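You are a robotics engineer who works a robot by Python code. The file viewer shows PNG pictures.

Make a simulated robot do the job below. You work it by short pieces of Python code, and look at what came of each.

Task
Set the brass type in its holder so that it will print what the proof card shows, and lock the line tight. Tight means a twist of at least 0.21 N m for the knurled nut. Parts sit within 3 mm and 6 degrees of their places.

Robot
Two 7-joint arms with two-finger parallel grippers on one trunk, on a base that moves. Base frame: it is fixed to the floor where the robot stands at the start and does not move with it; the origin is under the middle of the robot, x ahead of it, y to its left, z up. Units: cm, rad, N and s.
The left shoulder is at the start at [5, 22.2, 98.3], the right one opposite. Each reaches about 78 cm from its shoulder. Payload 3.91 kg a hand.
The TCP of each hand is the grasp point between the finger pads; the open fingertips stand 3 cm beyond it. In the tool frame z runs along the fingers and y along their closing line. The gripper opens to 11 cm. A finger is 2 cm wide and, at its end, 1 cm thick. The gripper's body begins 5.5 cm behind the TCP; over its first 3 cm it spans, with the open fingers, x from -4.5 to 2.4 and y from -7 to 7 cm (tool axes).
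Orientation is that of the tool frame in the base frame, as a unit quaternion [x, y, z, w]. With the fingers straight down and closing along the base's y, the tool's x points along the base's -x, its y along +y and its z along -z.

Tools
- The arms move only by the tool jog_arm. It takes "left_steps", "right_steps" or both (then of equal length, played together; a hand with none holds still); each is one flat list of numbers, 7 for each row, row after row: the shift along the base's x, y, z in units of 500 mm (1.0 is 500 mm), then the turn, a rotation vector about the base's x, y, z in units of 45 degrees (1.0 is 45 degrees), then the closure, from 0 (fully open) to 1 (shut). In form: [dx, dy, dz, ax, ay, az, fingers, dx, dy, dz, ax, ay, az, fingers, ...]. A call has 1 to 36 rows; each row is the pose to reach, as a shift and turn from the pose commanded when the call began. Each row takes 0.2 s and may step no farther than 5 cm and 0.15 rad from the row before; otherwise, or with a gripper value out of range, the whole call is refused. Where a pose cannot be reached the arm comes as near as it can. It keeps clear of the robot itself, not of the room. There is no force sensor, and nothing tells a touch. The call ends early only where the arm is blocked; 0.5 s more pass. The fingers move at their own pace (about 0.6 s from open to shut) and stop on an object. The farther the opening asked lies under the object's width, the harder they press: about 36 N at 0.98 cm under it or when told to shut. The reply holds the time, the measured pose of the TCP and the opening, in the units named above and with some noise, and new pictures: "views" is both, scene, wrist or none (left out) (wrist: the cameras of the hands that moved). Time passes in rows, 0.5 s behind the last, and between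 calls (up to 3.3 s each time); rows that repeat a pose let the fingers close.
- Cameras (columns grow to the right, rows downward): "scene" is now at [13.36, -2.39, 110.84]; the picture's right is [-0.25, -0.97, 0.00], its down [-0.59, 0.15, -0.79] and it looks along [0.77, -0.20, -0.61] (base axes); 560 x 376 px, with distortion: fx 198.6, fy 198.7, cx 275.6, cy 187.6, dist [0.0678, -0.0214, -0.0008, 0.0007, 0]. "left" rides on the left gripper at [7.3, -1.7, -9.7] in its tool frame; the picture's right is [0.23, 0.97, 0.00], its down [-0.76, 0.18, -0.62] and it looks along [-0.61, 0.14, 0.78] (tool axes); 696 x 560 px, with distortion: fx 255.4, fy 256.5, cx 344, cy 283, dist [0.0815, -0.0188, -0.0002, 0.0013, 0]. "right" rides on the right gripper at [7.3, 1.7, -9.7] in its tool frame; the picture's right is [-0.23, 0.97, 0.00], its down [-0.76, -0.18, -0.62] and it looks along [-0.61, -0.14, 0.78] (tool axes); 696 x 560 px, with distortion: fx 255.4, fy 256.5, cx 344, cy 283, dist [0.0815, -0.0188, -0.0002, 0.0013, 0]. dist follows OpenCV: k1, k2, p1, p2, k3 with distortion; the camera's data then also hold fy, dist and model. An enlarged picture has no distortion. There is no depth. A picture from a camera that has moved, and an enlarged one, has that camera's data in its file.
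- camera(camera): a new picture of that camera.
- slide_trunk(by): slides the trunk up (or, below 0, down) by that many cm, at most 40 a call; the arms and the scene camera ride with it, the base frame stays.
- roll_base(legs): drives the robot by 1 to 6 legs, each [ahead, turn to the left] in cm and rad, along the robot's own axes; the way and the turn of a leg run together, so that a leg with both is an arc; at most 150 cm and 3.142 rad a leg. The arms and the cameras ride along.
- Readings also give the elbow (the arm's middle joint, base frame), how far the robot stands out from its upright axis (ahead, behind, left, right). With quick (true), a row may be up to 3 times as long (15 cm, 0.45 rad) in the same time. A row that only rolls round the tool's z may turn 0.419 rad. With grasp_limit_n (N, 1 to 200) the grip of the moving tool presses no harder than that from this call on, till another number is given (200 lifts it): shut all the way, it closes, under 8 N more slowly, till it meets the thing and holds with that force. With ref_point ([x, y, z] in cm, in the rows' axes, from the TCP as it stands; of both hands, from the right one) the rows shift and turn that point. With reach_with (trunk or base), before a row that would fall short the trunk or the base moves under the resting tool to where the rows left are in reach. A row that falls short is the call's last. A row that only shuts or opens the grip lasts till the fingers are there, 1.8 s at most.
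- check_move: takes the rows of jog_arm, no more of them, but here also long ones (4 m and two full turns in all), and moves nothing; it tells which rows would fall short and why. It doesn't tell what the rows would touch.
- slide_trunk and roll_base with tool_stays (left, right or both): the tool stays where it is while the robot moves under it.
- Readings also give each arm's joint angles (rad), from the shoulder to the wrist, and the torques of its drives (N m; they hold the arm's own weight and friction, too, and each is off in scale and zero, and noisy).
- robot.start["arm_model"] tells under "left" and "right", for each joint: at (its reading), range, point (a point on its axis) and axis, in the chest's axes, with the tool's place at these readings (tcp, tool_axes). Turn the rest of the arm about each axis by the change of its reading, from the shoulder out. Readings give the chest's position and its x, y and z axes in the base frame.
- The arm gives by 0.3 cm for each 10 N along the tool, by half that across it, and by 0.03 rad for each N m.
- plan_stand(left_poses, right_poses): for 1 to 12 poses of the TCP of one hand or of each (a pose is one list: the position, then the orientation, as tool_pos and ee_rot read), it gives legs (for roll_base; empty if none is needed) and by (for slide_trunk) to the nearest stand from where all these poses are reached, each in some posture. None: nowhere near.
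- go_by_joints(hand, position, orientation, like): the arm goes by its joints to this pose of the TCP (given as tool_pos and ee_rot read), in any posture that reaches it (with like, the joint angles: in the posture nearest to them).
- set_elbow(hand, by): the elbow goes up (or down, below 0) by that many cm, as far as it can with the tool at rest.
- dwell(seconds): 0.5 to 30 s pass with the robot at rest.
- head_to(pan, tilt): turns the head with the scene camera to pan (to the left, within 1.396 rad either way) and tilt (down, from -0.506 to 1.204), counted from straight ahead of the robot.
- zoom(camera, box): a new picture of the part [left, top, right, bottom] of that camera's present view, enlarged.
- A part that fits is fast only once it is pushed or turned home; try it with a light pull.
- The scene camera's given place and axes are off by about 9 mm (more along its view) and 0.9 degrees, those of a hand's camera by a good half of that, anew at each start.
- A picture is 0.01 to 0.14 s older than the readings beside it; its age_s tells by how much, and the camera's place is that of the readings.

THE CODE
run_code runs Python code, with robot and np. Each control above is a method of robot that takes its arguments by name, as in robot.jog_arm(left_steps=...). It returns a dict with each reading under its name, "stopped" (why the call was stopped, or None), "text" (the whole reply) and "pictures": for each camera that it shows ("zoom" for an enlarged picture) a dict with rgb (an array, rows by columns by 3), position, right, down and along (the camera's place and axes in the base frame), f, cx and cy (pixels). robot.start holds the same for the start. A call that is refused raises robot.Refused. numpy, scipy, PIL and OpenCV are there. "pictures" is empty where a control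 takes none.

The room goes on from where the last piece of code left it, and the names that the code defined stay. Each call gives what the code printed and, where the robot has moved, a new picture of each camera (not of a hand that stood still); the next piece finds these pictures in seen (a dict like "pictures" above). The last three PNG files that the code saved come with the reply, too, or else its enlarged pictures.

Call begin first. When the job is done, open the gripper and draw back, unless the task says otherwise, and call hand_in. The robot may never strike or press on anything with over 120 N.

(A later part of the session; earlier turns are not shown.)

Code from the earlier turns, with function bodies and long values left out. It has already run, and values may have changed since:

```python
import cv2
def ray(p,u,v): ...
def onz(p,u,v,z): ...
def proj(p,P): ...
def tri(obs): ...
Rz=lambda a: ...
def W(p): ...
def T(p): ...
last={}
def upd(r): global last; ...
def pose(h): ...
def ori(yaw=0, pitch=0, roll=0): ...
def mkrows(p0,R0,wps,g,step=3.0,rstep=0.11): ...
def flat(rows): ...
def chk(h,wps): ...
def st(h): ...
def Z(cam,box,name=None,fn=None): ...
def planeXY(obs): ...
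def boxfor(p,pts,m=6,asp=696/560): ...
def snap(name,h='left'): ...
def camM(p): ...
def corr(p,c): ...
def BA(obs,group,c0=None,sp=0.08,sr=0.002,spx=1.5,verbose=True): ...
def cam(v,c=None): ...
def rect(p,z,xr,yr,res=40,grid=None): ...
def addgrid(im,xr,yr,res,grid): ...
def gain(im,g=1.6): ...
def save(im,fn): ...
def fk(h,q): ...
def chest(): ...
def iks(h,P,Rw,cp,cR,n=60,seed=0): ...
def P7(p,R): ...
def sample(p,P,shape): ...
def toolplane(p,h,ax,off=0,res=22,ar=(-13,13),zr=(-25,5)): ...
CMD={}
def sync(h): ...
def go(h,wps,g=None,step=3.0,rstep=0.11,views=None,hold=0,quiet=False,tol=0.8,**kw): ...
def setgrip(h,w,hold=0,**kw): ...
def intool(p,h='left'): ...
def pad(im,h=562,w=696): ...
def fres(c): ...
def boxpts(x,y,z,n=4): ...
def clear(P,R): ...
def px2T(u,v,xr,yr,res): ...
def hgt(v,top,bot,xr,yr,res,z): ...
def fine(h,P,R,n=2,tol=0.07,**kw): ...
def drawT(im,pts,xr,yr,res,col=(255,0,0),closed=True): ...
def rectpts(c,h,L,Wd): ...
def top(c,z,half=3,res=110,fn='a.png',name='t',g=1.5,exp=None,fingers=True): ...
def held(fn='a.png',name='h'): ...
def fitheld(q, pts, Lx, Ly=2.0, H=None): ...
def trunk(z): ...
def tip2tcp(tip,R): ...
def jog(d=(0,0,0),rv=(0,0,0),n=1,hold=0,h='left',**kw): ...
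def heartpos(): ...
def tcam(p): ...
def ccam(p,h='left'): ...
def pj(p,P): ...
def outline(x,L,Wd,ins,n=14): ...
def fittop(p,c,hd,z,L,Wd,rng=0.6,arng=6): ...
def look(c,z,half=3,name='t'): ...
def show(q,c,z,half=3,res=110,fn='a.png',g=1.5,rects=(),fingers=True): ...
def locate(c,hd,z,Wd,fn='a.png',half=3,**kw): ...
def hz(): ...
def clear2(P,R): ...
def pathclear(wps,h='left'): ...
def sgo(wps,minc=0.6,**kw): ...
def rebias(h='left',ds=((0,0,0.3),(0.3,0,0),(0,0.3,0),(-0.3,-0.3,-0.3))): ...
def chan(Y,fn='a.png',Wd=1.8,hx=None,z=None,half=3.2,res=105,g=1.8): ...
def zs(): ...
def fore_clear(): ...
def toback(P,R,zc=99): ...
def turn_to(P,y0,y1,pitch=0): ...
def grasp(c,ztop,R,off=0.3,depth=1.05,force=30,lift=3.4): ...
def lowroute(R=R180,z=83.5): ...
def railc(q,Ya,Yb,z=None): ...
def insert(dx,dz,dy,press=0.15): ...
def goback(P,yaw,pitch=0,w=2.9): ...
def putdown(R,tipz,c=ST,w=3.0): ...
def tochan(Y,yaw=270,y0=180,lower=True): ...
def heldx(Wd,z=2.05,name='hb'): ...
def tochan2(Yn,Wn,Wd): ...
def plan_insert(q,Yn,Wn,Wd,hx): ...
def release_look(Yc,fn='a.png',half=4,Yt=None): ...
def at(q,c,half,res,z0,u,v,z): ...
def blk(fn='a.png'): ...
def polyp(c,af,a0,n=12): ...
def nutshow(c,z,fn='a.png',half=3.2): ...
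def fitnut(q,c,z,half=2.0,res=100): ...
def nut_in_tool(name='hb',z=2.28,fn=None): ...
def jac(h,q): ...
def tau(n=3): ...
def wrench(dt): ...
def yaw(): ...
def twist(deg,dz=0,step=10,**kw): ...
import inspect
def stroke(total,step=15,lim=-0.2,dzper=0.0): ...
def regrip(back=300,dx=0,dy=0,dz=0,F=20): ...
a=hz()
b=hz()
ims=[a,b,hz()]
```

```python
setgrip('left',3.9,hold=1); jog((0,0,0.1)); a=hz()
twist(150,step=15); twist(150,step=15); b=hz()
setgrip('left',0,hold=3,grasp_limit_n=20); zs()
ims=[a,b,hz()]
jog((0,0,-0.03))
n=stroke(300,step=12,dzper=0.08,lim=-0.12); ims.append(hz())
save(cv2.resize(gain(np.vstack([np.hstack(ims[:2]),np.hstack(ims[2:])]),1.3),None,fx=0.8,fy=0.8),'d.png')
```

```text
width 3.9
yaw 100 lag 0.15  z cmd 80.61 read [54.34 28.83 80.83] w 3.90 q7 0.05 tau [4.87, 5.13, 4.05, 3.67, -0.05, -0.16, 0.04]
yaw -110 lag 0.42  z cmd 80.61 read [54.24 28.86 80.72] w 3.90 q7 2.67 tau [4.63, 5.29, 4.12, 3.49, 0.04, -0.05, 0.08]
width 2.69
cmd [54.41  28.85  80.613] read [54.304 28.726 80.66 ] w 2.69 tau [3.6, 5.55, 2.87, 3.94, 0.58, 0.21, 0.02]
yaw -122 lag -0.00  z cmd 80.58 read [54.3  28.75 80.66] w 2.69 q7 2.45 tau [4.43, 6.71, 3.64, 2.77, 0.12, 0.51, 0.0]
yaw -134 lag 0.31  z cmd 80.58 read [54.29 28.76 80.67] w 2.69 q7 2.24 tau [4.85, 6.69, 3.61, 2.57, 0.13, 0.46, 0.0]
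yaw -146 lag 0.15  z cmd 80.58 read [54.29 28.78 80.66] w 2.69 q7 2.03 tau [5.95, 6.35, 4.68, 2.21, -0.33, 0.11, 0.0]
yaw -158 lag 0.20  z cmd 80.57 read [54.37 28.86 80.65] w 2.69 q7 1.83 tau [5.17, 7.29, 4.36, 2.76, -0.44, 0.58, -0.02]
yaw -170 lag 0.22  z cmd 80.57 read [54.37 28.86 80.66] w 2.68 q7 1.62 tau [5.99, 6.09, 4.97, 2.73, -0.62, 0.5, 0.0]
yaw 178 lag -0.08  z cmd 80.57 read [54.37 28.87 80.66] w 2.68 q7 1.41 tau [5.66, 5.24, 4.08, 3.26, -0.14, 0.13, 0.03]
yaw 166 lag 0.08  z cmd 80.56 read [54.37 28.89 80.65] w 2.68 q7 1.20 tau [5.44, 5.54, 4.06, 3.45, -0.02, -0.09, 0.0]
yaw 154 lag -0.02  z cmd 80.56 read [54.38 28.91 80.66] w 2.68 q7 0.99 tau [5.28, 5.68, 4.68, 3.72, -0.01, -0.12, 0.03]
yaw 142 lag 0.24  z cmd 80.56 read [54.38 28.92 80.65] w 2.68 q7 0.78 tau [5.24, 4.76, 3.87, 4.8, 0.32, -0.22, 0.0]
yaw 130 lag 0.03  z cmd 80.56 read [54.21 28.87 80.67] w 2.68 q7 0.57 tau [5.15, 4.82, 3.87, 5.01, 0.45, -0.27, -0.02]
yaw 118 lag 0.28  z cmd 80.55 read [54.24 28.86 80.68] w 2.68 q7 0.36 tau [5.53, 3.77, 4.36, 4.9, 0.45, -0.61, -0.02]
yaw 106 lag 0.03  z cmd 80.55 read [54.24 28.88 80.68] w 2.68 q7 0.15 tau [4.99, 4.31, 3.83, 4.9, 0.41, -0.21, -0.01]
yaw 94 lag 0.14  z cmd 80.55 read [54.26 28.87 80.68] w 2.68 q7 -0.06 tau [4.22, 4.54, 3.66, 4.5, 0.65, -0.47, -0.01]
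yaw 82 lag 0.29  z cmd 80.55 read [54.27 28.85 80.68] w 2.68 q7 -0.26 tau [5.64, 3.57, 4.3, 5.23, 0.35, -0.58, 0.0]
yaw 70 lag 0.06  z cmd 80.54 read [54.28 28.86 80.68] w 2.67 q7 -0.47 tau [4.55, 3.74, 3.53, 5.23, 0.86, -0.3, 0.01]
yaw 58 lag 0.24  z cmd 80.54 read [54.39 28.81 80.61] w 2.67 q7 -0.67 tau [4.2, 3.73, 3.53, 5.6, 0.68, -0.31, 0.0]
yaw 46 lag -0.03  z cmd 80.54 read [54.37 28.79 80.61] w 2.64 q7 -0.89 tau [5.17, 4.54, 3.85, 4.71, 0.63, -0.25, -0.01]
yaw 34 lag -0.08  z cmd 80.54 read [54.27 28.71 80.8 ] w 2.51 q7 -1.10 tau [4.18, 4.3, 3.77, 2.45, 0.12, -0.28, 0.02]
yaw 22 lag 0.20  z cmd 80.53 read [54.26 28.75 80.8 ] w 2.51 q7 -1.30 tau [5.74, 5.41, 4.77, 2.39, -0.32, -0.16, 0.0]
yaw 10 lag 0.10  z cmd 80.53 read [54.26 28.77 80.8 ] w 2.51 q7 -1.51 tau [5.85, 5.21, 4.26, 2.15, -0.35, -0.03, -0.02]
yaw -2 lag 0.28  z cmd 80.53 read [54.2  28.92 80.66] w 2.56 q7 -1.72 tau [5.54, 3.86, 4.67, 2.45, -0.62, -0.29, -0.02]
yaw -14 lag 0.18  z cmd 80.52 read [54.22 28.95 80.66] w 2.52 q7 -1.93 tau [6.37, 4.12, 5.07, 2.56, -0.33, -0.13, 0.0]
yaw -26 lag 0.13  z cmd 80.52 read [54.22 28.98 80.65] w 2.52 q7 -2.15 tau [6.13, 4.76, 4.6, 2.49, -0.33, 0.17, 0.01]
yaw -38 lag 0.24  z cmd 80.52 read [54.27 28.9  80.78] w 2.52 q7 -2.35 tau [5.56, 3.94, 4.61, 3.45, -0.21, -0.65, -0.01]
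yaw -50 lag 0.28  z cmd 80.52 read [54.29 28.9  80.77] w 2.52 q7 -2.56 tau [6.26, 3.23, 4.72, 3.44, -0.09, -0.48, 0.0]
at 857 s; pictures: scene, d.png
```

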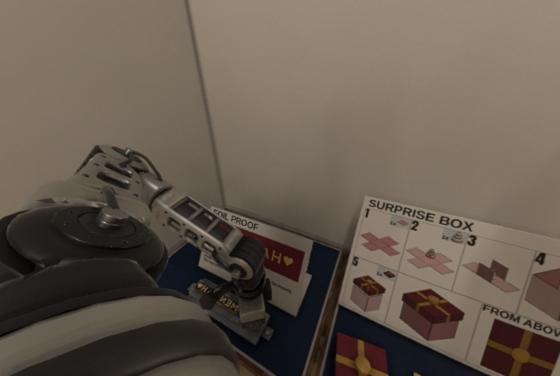

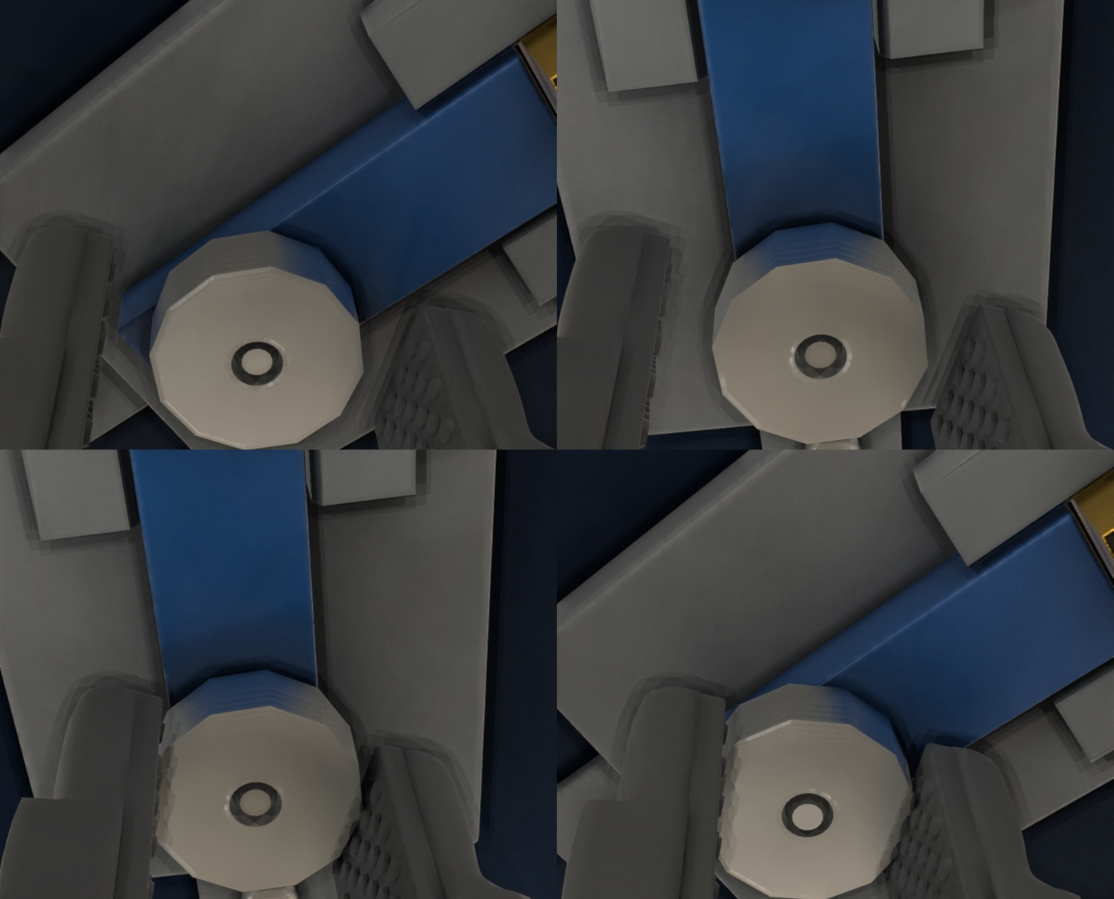

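```python
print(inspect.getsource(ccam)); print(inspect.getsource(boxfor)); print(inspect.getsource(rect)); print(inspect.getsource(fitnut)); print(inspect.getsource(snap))
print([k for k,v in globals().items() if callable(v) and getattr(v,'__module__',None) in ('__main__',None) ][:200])
setgrip('left',3.9,hold=1); zs(); jog((0,0,1.0)); zs()
setgrip('left',7,hold=1)
Q=[]
Q.append(look((54.35,29.3),77.4,3.6,'n0'))
twist(70,step=15); Q.append(look((54.35,29.3),77.4,3.6,'n1'))
twist(70,step=15); Q.append(look((54.35,29.3),77.4,3.6,'n2'))
twist(70,step=15); Q.append(look((54.35,29.3),77.4,3.6,'n3'))
twist(90,step=15); Q.append(look((54.35,29.3),77.4,3.6,'n4'))
ims=[show(q,(54.35,29.3),77.35,3.6,res=70,fn=None,fingers=False) for q in Q]
save(np.vstack([np.hstack(ims[:3]),np.hstack(ims[3:]+[ims[0]*0])]),'a.png')
```

```text
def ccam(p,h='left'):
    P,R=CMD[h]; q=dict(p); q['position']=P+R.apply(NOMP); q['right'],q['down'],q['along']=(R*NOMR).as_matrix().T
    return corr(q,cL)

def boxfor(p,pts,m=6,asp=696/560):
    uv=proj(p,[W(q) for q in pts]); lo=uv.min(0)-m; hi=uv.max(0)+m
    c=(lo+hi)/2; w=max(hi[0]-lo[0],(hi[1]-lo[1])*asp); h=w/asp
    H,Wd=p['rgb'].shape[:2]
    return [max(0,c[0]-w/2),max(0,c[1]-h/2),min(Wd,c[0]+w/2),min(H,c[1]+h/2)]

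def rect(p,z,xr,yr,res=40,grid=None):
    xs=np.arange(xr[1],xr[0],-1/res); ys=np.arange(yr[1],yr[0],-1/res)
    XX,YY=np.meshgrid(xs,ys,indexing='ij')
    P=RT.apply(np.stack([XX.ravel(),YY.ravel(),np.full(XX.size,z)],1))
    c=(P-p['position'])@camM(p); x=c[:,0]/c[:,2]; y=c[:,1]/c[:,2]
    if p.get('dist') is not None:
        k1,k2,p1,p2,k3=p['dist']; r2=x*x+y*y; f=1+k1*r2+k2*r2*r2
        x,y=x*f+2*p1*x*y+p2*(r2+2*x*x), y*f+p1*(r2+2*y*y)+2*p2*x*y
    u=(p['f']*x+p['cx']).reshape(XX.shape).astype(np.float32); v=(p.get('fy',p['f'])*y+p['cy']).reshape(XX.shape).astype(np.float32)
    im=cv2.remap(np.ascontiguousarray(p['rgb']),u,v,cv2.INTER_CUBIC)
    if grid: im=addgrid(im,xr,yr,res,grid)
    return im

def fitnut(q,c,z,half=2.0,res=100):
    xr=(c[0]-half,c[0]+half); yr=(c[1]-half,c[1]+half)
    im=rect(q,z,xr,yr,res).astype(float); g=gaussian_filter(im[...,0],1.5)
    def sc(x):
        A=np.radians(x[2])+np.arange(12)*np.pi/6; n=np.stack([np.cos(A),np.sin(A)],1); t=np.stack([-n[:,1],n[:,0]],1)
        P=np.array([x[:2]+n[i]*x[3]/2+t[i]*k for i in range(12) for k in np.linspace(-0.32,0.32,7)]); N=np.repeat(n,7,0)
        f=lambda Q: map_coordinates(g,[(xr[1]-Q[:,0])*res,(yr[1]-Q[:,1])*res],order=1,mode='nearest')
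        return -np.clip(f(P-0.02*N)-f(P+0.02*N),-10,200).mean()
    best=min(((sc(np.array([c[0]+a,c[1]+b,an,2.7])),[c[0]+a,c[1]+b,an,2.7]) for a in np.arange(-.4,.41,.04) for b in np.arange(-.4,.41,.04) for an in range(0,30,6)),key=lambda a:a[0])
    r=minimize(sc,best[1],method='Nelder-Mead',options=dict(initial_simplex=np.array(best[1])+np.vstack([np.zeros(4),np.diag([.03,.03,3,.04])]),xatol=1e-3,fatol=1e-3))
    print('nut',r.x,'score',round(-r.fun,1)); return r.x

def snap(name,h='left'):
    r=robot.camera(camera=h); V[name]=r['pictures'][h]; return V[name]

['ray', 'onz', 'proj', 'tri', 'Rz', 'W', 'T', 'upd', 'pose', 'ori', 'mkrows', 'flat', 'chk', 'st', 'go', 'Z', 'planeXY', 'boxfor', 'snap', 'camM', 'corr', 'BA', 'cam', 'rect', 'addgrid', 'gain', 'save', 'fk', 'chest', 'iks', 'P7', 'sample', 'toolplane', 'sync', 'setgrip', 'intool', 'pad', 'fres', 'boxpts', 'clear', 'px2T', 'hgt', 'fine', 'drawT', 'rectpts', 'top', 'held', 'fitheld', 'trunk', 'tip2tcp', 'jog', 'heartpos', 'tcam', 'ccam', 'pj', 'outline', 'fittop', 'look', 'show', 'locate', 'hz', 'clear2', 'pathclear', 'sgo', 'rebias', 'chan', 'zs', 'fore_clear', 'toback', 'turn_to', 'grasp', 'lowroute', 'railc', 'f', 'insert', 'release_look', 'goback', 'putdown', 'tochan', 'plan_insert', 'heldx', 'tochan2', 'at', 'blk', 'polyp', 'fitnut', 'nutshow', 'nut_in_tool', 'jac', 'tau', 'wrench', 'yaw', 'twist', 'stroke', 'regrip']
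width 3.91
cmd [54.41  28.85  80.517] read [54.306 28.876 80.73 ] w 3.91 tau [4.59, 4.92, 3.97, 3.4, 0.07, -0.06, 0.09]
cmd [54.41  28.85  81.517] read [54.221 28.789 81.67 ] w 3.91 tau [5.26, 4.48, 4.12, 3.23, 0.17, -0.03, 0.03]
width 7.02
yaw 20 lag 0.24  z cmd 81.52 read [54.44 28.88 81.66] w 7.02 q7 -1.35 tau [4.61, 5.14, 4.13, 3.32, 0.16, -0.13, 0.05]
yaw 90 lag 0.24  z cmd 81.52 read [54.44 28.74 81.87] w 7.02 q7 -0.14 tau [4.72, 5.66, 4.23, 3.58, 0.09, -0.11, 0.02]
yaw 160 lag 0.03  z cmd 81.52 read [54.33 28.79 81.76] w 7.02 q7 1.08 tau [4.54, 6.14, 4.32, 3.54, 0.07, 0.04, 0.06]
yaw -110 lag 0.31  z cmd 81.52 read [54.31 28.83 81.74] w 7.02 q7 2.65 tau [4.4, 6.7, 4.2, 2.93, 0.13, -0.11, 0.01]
at 865 s; pictures: scene, left, a.png
```

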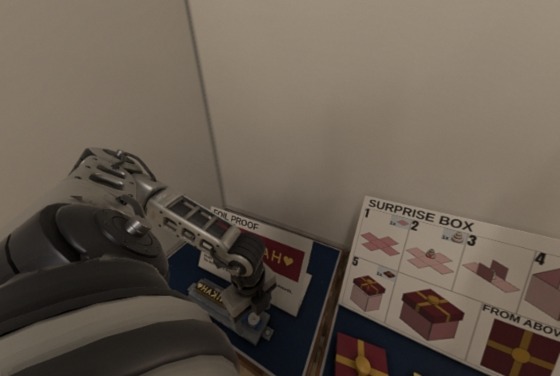

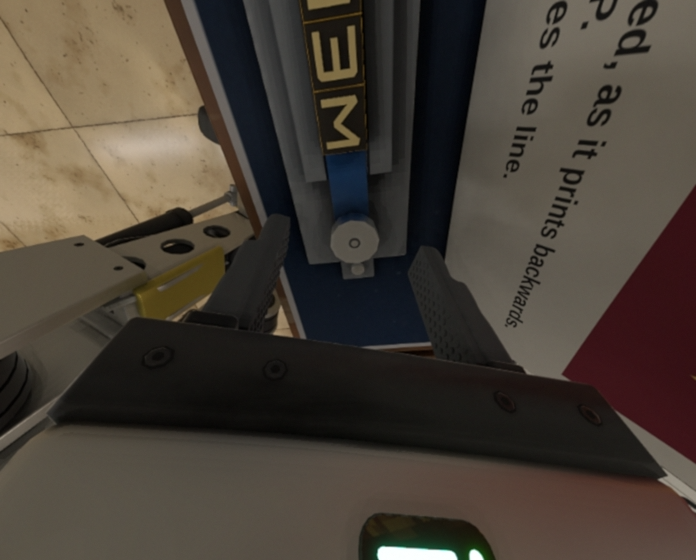

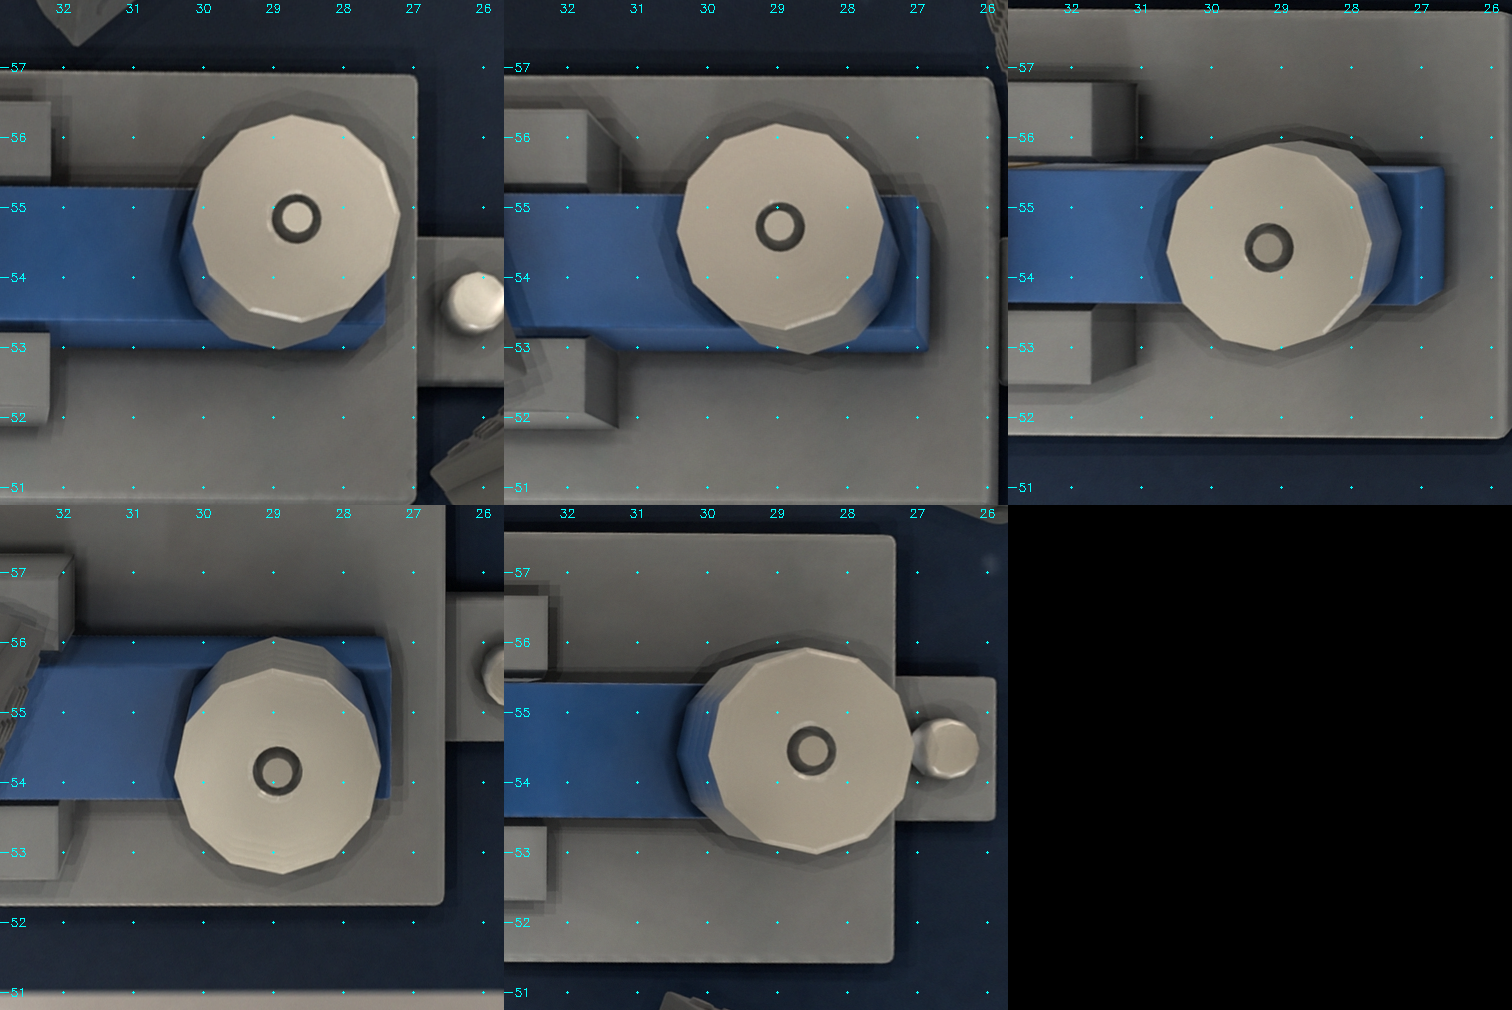

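```python
E=[]
for d in ((0,0,0.3),(0.3,0,0),(0,0.3,0),(-0.3,-0.3,-0.3),(0,0,0.4),(0,0,-0.4)):
    jog(d); E.append(T(pose('left')[0]-CMD['left'][0]))
e=np.mean(E,0); print(np.round(E,2),e)
CMD['left']=(CMD['left'][0]+np.array([0,0,e[2]]),CMD['left'][1])
setgrip('left',3.9,hold=1)
jog((0.02,0,80.42-CMD['left'][0][2]),n=2); zs(); a=hz()
setgrip('left',0,hold=3,grasp_limit_n=20); zs(); b=hz()
print('idle',tau(4))
n=stroke(120,step=4,lim=-0.1); c=hz()
save(cv2.resize(gain(np.hstack([a,b,c]),1.3),None,fx=0.75,fy=0.75),'d.png')
```

```text
[[-0.16  0.06  0.26]
 [-0.17 -0.04  0.2 ]
 [-0.12 -0.08  0.21]
 [-0.13 -0.01  0.01]
 [-0.13  0.07  0.08]
 [-0.12 -0.    0.16]] [-0.141 -0.001  0.157]
width 3.91
cmd [54.43 28.85 80.42] read [54.488 28.761 80.56 ] w 3.91 tau [4.65, 5.99, 4.03, 3.51, -0.04, -0.09, 0.09]
width 2.7
cmd [54.43 28.85 80.42] read [54.435 28.784 80.56 ] w 2.7 tau [5.78, 7.06, 4.87, 2.54, -0.38, 0.05, -0.01]
idle [ 5.625  7.092  4.827  2.567 -0.457  0.02   0.03 ]
yaw -114 lag -0.00  z cmd 80.42 read [54.38 28.91 80.48] w 2.70 q7 2.58 tau [5.49, 6.48, 4.8, 2.79, -0.57, 0.2, 0.01]
yaw -118 lag 0.22  z cmd 80.42 read [54.39 28.91 80.48] w 2.70 q7 2.50 tau [6.04, 7.31, 4.71, 2.3, -0.38, -0.01, -0.01]
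yaw -122 lag -0.00  z cmd 80.42 read [54.38 28.91 80.48] w 2.70 q7 2.44 tau [5.53, 6.64, 4.32, 3.13, -0.02, -0.12, -0.01]
yaw -126 lag 0.17  z cmd 80.42 read [54.38 28.91 80.48] w 2.70 q7 2.37 tau [5.51, 6.43, 4.04, 3.34, 0.03, -0.12, 0.02]
yaw -130 lag 0.12  z cmd 80.42 read [54.37 28.92 80.48] w 2.70 q7 2.30 tau [5.46, 6.47, 3.99, 3.44, 0.0, -0.11, -0.03]
yaw -134 lag 0.19  z cmd 80.42 read [54.36 28.92 80.48] w 2.70 q7 2.23 tau [5.46, 6.43, 4.06, 3.51, -0.01, -0.1, 0.0]
yaw -138 lag 0.29  z cmd 80.42 read [54.36 28.92 80.47] w 2.70 q7 2.16 tau [5.26, 6.43, 4.04, 3.49, 0.01, -0.07, -0.02]
yaw -142 lag 0.39  z cmd 80.42 read [54.36 28.92 80.47] w 2.70 q7 2.09 tau [5.4, 6.42, 3.96, 3.41, 0.01, -0.09, 0.0]
yaw -146 lag 0.38  z cmd 80.42 read [54.36 28.93 80.47] w 2.70 q7 2.02 tau [4.62, 6.96, 3.45, 3.3, 0.15, 0.42, 0.0]
yaw -150 lag 0.14  z cmd 80.42 read [54.36 28.93 80.47] w 2.70 q7 1.96 tau [4.45, 5.96, 4.28, 3.16, 0.04, 0.1, 0.0]
yaw -154 lag 0.23  z cmd 80.42 read [54.36 28.94 80.47] w 2.70 q7 1.89 tau [5.01, 6.2, 3.96, 3.5, -0.05, -0.01, -0.01]
yaw -158 lag 0.31  z cmd 80.42 read [54.36 28.94 80.47] w 2.70 q7 1.82 tau [5.21, 5.8, 3.97, 3.27, -0.05, -0.13, -0.04]
yaw -162 lag 0.38  z cmd 80.42 read [54.36 28.94 80.47] w 2.70 q7 1.75 tau [5.5, 5.87, 3.95, 3.5, 0.04, 0.0, -0.04]
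yaw -166 lag 0.19  z cmd 80.42 read [54.35 28.95 80.47] w 2.70 q7 1.68 tau [5.36, 5.85, 3.97, 3.51, -0.03, 0.0, -0.06]
yaw -170 lag 0.55  z cmd 80.42 read [54.35 28.95 80.47] w 2.70 q7 1.62 tau [5.9, 4.63, 4.55, 3.56, -0.17, -0.35, -0.06]
yaw -174 lag 0.33  z cmd 80.42 read [54.35 28.95 80.47] w 2.70 q7 1.54 tau [5.47, 5.8, 4.11, 3.56, -0.06, -0.25, -0.06]
yaw -178 lag 0.26  z cmd 80.42 read [54.36 28.95 80.47] w 2.70 q7 1.48 tau [5.35, 5.66, 4.08, 3.49, -0.04, -0.08, -0.1]
yaw 178 lag 0.42  z cmd 80.42 read [54.34 28.91 80.49] w 2.70 q7 1.41 tau [5.46, 5.87, 3.94, 3.5, -0.08, -0.06, -0.1]
yaw 174 lag 0.40  z cmd 80.42 read [54.34 28.91 80.49] w 2.70 q7 1.33 tau [5.42, 5.9, 4.06, 3.57, -0.08, -0.05, -0.12]
torque up after 76
at 884 s; pictures: scene, left, d.png
```

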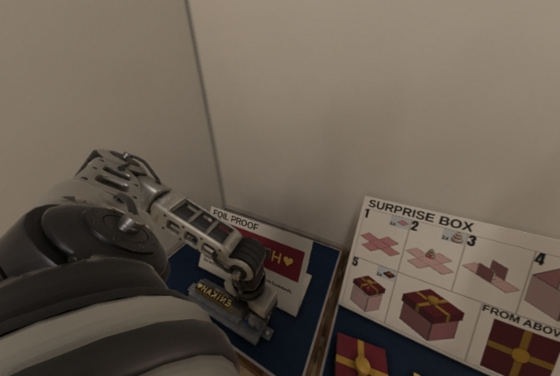

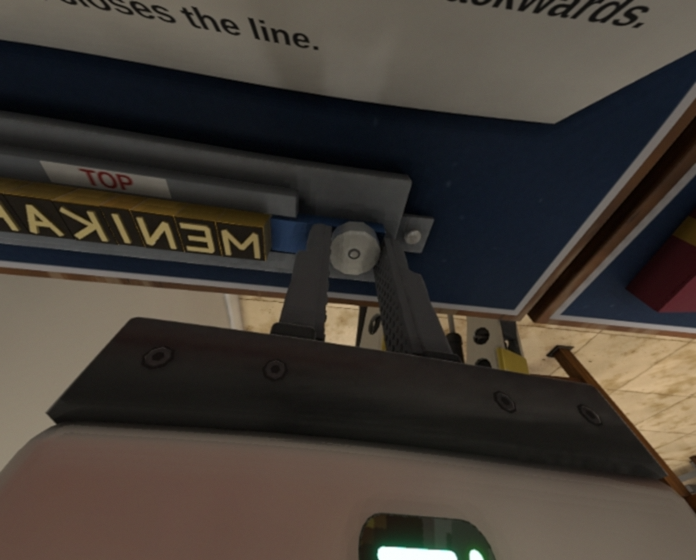

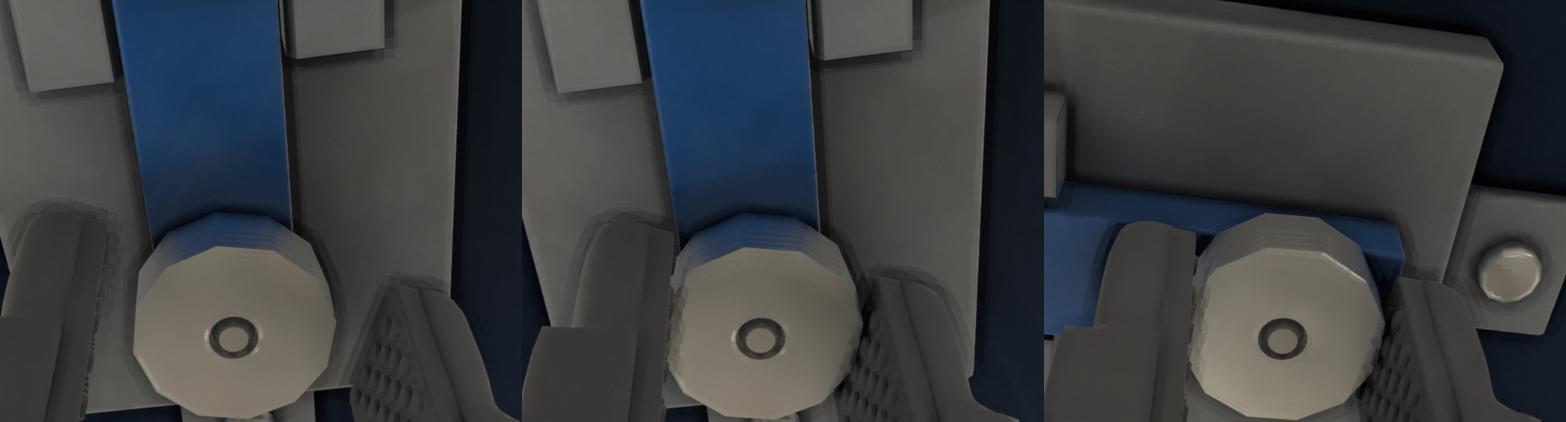

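```python
setgrip('left',0,hold=2,grasp_limit_n=30); zs()
ims=[hz()]
for k in range(5):
    n=stroke(8,step=4,lim=-0.30); ims.append(hz())
    if last['left_joint torques'][6]<-0.30: break
print('hold',tau(4))
while len(ims)<6: ims.append(ims[0]*0)
save(cv2.resize(gain(np.vstack([np.hstack(ims[:3]),np.hstack(ims[3:])]),1.3),None,fx=0.75,fy=0.75),'d.png')
```

```text
width 2.68
cmd [54.43 28.85 80.42] read [54.341 28.913 80.49 ] w 2.68 tau [4.96, 5.73, 4.18, 3.27, -0.01, -0.07, 0.06]
yaw 170 lag 0.44  z cmd 80.42 read [54.34 28.91 80.48] w 2.68 q7 1.26 tau [5.29, 5.54, 3.92, 3.46, -0.06, 0.03, -0.11]
yaw 166 lag 0.34  z cmd 80.42 read [54.35 28.92 80.48] w 2.68 q7 1.20 tau [5.31, 5.76, 4.0, 3.43, -0.11, -0.03, -0.15]
yaw 162 lag 0.49  z cmd 80.42 read [54.35 28.92 80.48] w 2.68 q7 1.13 tau [5.32, 5.81, 3.99, 3.4, -0.06, -0.12, -0.15]
yaw 158 lag 0.60  z cmd 80.42 read [54.35 28.92 80.48] w 2.68 q7 1.06 tau [5.6, 4.06, 4.27, 2.98, -0.11, -0.47, -0.16]
yaw 154 lag 0.64  z cmd 80.42 read [54.36 28.92 80.48] w 2.68 q7 0.99 tau [5.08, 4.71, 3.82, 3.06, -0.07, -0.15, -0.17]
yaw 150 lag 0.64  z cmd 80.42 read [54.35 28.93 80.48] w 2.68 q7 0.92 tau [4.76, 5.11, 4.07, 3.36, -0.31, -0.62, -0.2]
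yaw 146 lag 0.35  z cmd 80.42 read [54.35 28.93 80.48] w 2.68 q7 0.85 tau [4.4, 4.62, 3.31, 3.76, 0.11, -0.28, -0.22]
yaw 142 lag 0.65  z cmd 80.42 read [54.35 28.93 80.48] w 2.68 q7 0.78 tau [4.25, 4.74, 3.41, 3.79, -0.13, -0.11, -0.22]
yaw 138 lag 0.64  z cmd 80.42 read [54.35 28.94 80.47] w 2.68 q7 0.72 tau [4.21, 4.66, 3.36, 4.71, 0.15, -0.15, -0.23]
yaw 134 lag 0.74  z cmd 80.42 read [54.35 28.94 80.47] w 2.68 q7 0.65 tau [4.94, 3.7, 3.68, 4.87, 0.21, -0.5, -0.22]
hold [ 4.723  3.97   3.777  4.817  0.4   -0.71  -0.092]
at 893 s; pictures: scene, left, d.png
```

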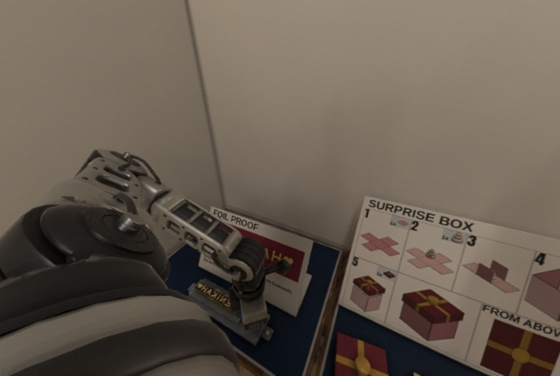

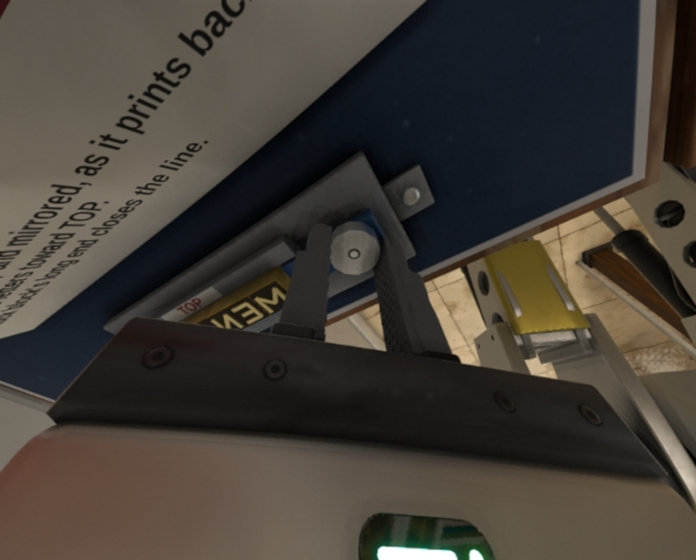

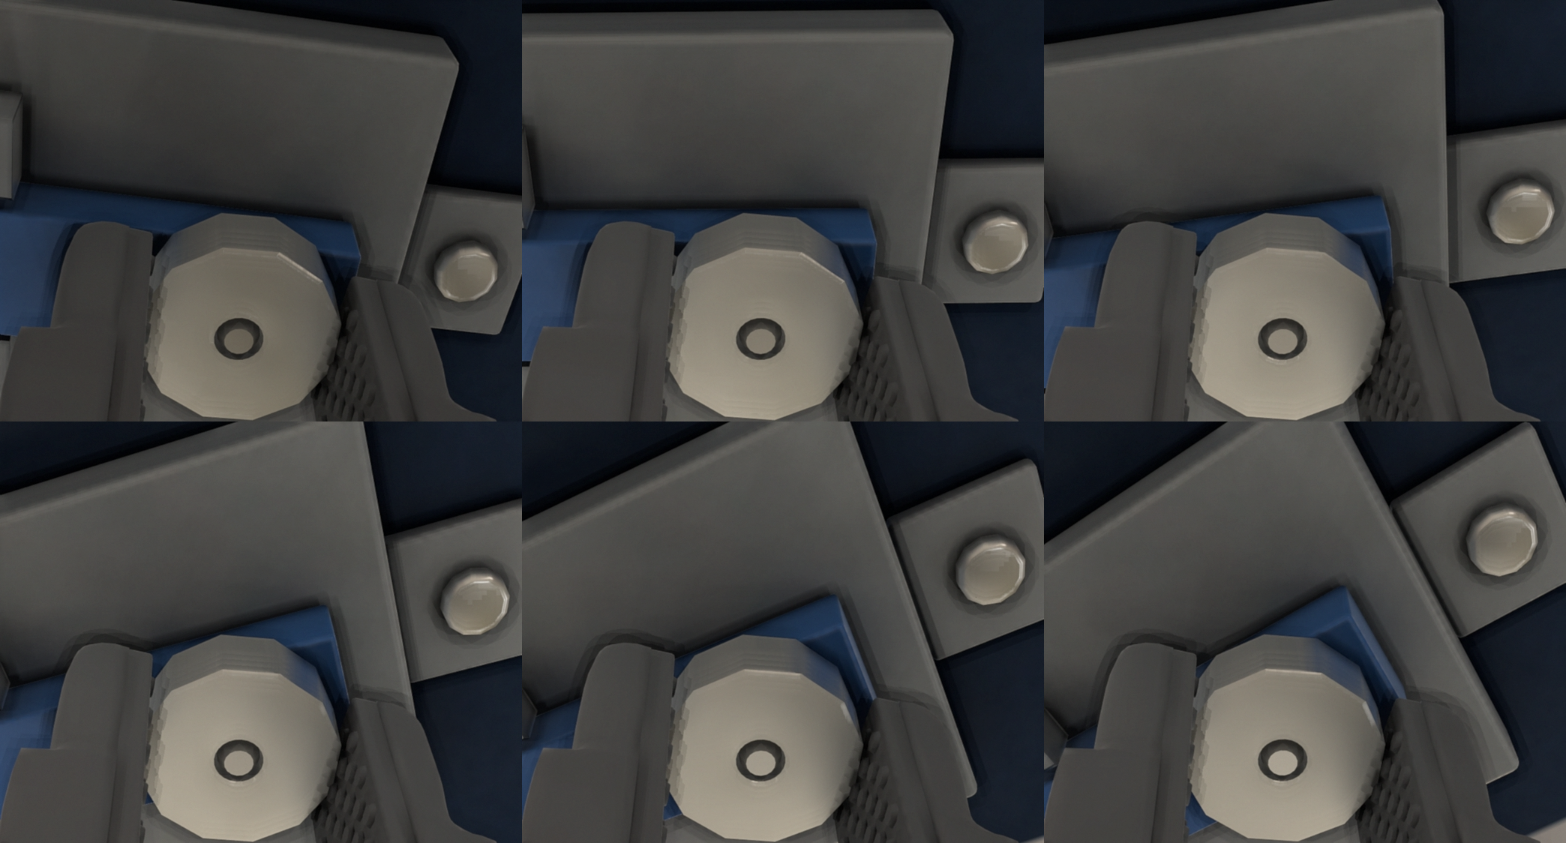

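```python
ims=[hz()]; TS=[]
for k in range(12):
    t=twist(-4,step=8); TS.append(t)
    if k%3==2: ims.append(hz())
    if t<-0.36 or (len(TS)>1 and max(TS[-2:])<=-0.31): break
ims.append(hz())
while len(ims)<6: ims.append(ims[0]*0)
save(cv2.resize(gain(np.vstack([np.hstack(ims[:3]),np.hstack(ims[3:])]),1.3),None,fx=0.75,fy=0.75),'d.png')
```

```text
yaw 130 lag 0.76  z cmd 80.42 read [54.35 28.93 80.47] w 2.67 q7 0.58 tau [5.31, 3.91, 3.99, 5.25, 0.35, -0.55, -0.26]
yaw 126 lag 0.63  z cmd 80.42 read [54.36 28.93 80.47] w 2.68 q7 0.50 tau [5.18, 3.71, 4.14, 4.45, 0.41, -0.62, -0.15]
yaw 122 lag 0.82  z cmd 80.42 read [54.48 28.78 80.52] w 2.71 q7 0.44 tau [4.81, 3.86, 3.38, 4.77, 0.35, -0.54, -0.12]
yaw 118 lag 0.12  z cmd 80.42 read [54.36 28.9  80.51] w 2.69 q7 0.36 tau [4.82, 4.04, 3.72, 4.31, 0.53, -0.34, -0.06]
yaw 114 lag 0.21  z cmd 80.42 read [54.37 28.85 80.51] w 2.68 q7 0.29 tau [4.28, 4.15, 3.42, 4.4, 0.61, -0.27, -0.03]
yaw 110 lag -0.12  z cmd 80.42 read [54.38 28.86 80.51] w 2.62 q7 0.22 tau [4.45, 4.59, 3.38, 4.52, 0.72, -0.37, 0.03]
yaw 106 lag -0.06  z cmd 80.42 read [54.38 28.86 80.5 ] w 2.55 q7 0.14 tau [4.59, 4.91, 3.53, 4.29, 0.69, -0.4, 0.12]
yaw 102 lag 0.57  z cmd 80.42 read [54.24 28.89 80.54] w 2.55 q7 0.09 tau [4.25, 4.88, 3.31, 4.79, 0.43, -0.35, -0.13]
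yaw 98 lag 0.50  z cmd 80.42 read [54.26 28.88 80.53] w 2.52 q7 0.02 tau [3.84, 3.89, 2.99, 4.55, 0.32, -0.34, -0.26]
yaw 94 lag 0.80  z cmd 80.42 read [54.25 28.88 80.52] w 2.51 q7 -0.04 tau [3.76, 4.62, 2.49, 4.08, 0.54, -0.1, -0.21]
yaw 90 lag 0.65  z cmd 80.42 read [54.26 28.89 80.52] w 2.51 q7 -0.12 tau [4.65, 5.28, 3.9, 4.01, -0.06, -0.14, -0.29]
yaw 86 lag 0.65  z cmd 80.42 read [54.25 28.88 80.52] w 2.51 q7 -0.19 tau [5.27, 5.59, 4.0, 3.79, -0.1, -0.07, -0.28]
at 899 s; pictures: scene, left, d.png
```

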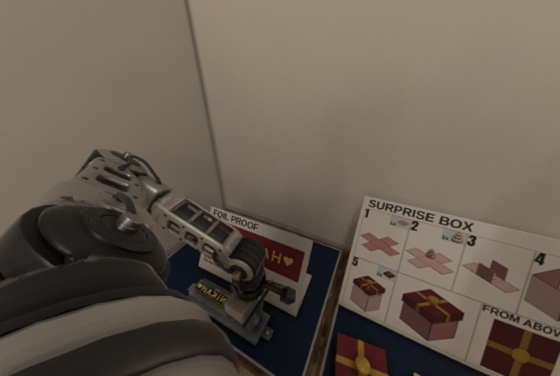

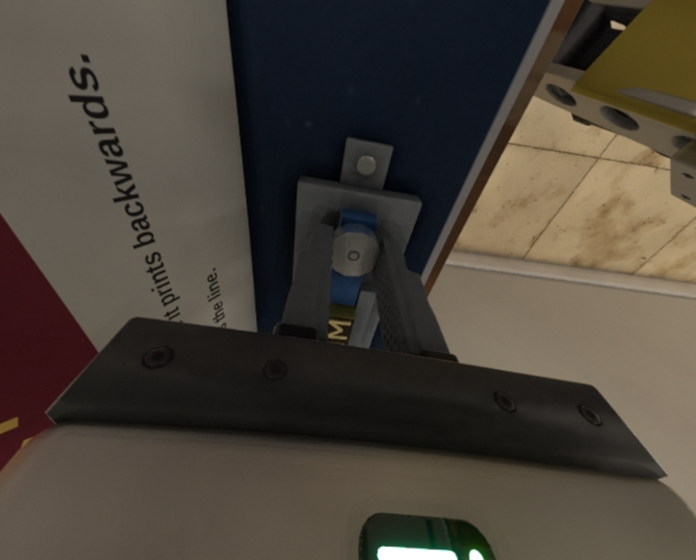

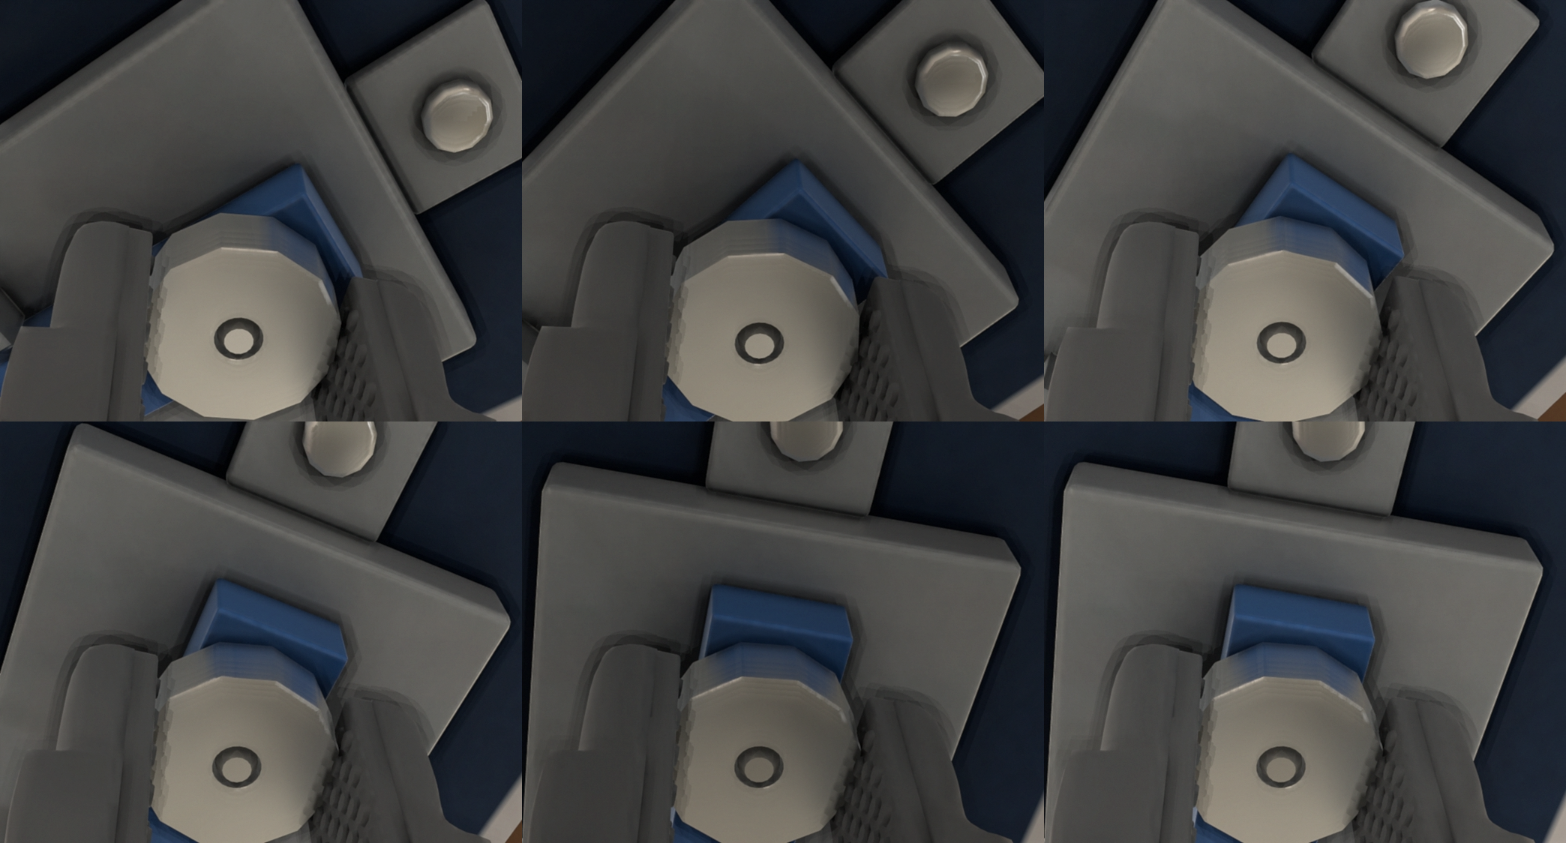

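```python
setgrip('left',0,hold=2,grasp_limit_n=200); zs()
def nutang(name):
    q=look((54.42,28.85),78.1,2.2,name)
    return fitnut(q,(54.42,28.85),78.1)
A=[nutang('m0')]
ims=[hz()]; TS=[]
for k in range(5):
    t=twist(-4,step=8); TS.append(t); ims.append(hz()); A.append(nutang('m%d'%(k+1)))
    if t<-0.40 or (len(TS)>1 and max(TS[-2:])<=-0.33): break
while len(ims)<6: ims.append(ims[0]*0)
save(cv2.resize(gain(np.vstack([np.hstack(ims[:3]),np.hstack(ims[3:])]),1.3),None,fx=0.75,fy=0.75),'d.png')
```

```text
width 2.5
cmd [54.43 28.85 80.42] read [54.258 28.89  80.52 ] w 2.5 tau [4.95, 5.37, 4.08, 3.57, -0.15, -0.06, -0.14]
nut [54.464 28.901  4.304  2.738] score 25.7
yaw 82 lag 0.86  z cmd 80.42 read [54.25 28.88 80.52] w 2.50 q7 -0.26 tau [5.55, 5.51, 4.01, 3.53, -0.1, -0.04, -0.28]
nut [54.465 28.897  0.24   2.738] score 25.3
yaw 78 lag 0.54  z cmd 80.42 read [54.25 28.88 80.52] w 2.50 q7 -0.33 tau [6.01, 4.97, 4.64, 4.02, -0.41, -0.52, -0.32]
nut [54.467 28.896 -3.612  2.738] score 25.3
yaw 74 lag 0.77  z cmd 80.42 read [54.24 28.89 80.52] w 2.50 q7 -0.40 tau [4.98, 4.95, 3.82, 4.66, 0.01, -0.45, -0.32]
nut [54.472 28.894 22.212  2.737] score 25.2
yaw 70 lag 0.89  z cmd 80.42 read [54.24 28.89 80.52] w 2.50 q7 -0.46 tau [5.32, 5.42, 3.85, 3.93, -0.07, -0.27, -0.34]
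nut [54.475 28.888 18.232  2.734] score 27.1
yaw 66 lag 0.58  z cmd 80.42 read [54.24 28.89 80.52] w 2.50 q7 -0.54 tau [5.52, 5.48, 3.99, 3.75, -0.18, -0.07, -0.37]
nut [54.478 28.886 14.139  2.733] score 25.2
at 902 s; pictures: scene, left, d.png
```

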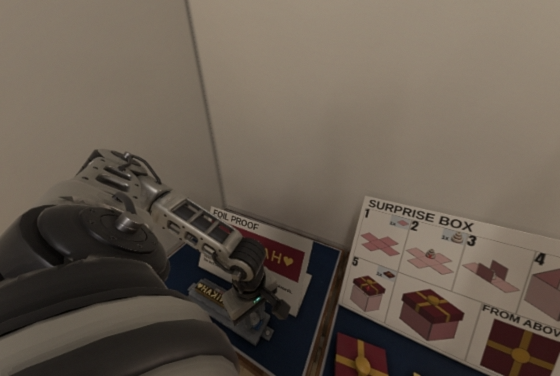

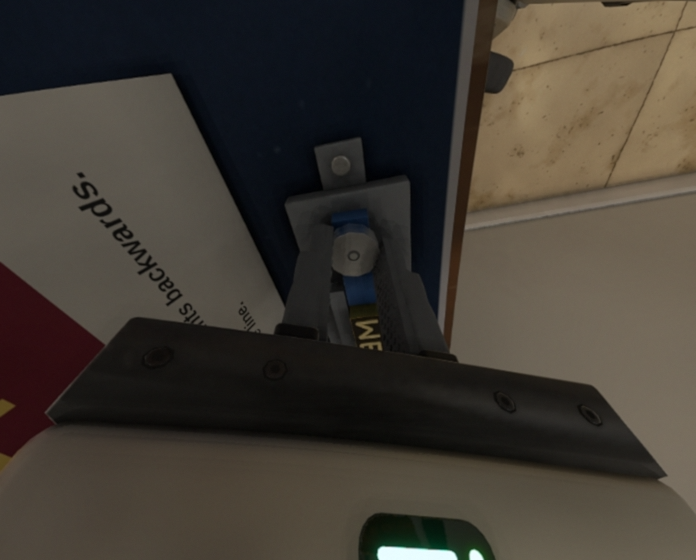

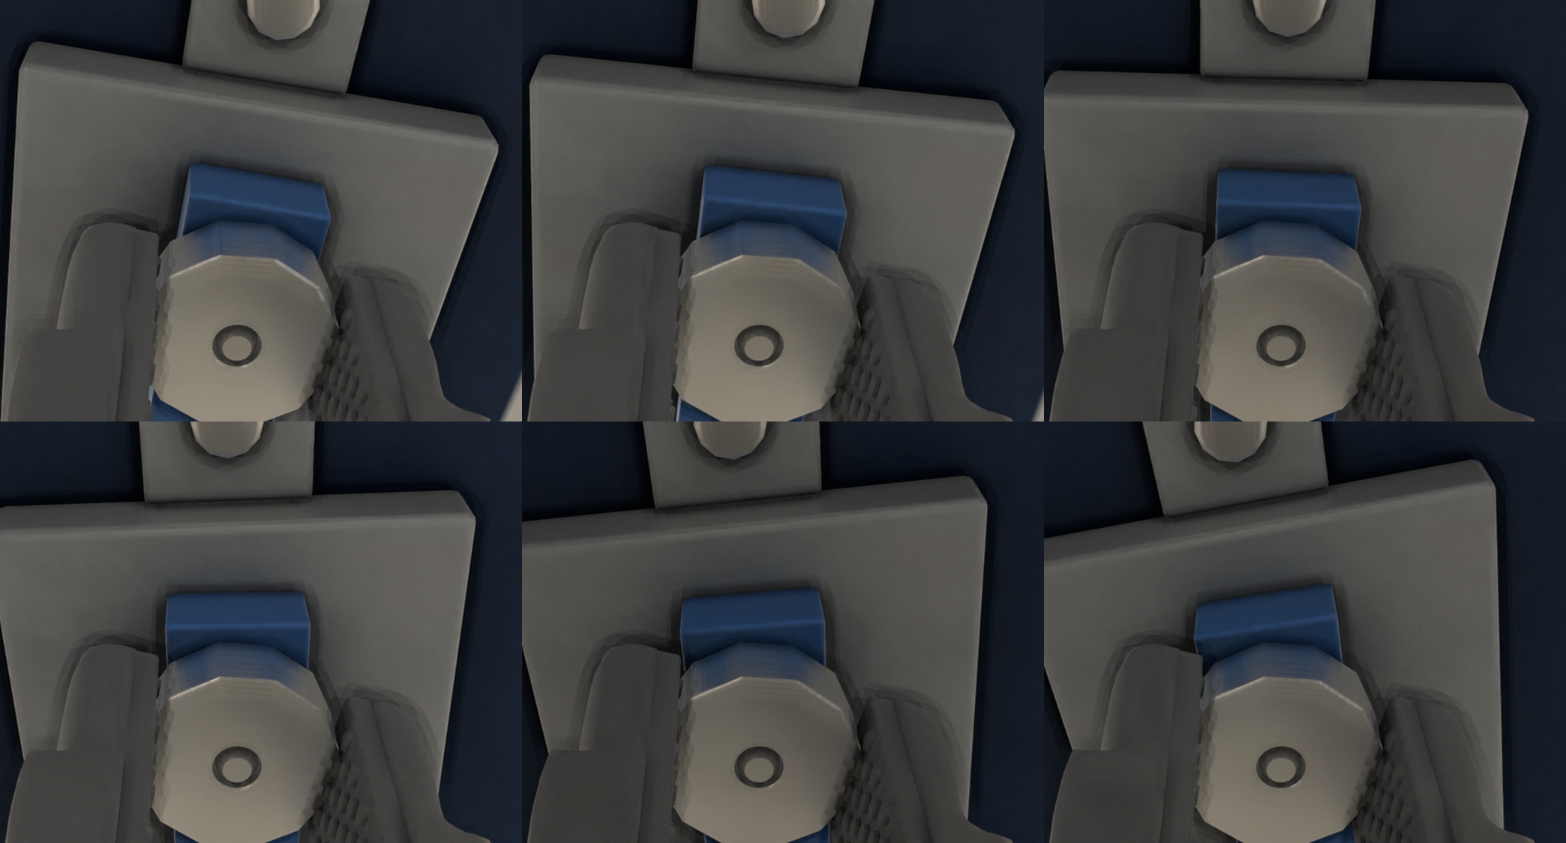

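```python
setgrip('left',4.2,hold=2); zs()
jog((0,0,3),n=3); zs()
x=nutang('m9')
setgrip('left',8,hold=1)
jog((0,0,3),n=2); zs()
```

```text
width 4.19
cmd [54.43 28.85 80.42] read [54.236 28.887 80.52 ] w 4.19 tau [4.96, 5.63, 4.01, 3.41, 0.05, -0.09, 0.06]
cmd [54.43 28.85 83.42] read [54.294 28.756 83.53 ] w 4.19 tau [4.7, 5.25, 4.1, 3.62, -0.04, -0.01, 0.11]
nut [54.509 28.803 14.896  2.713] score 42.4
width 8.01
cmd [54.43 28.85 86.42] read [54.479 28.791 86.31 ] w 8.01 tau [4.87, 5.45, 4.39, 2.77, 0.11, -0.13, 0.01]
at 906 s; pictures: scene, left, 1224_zoom.png
```

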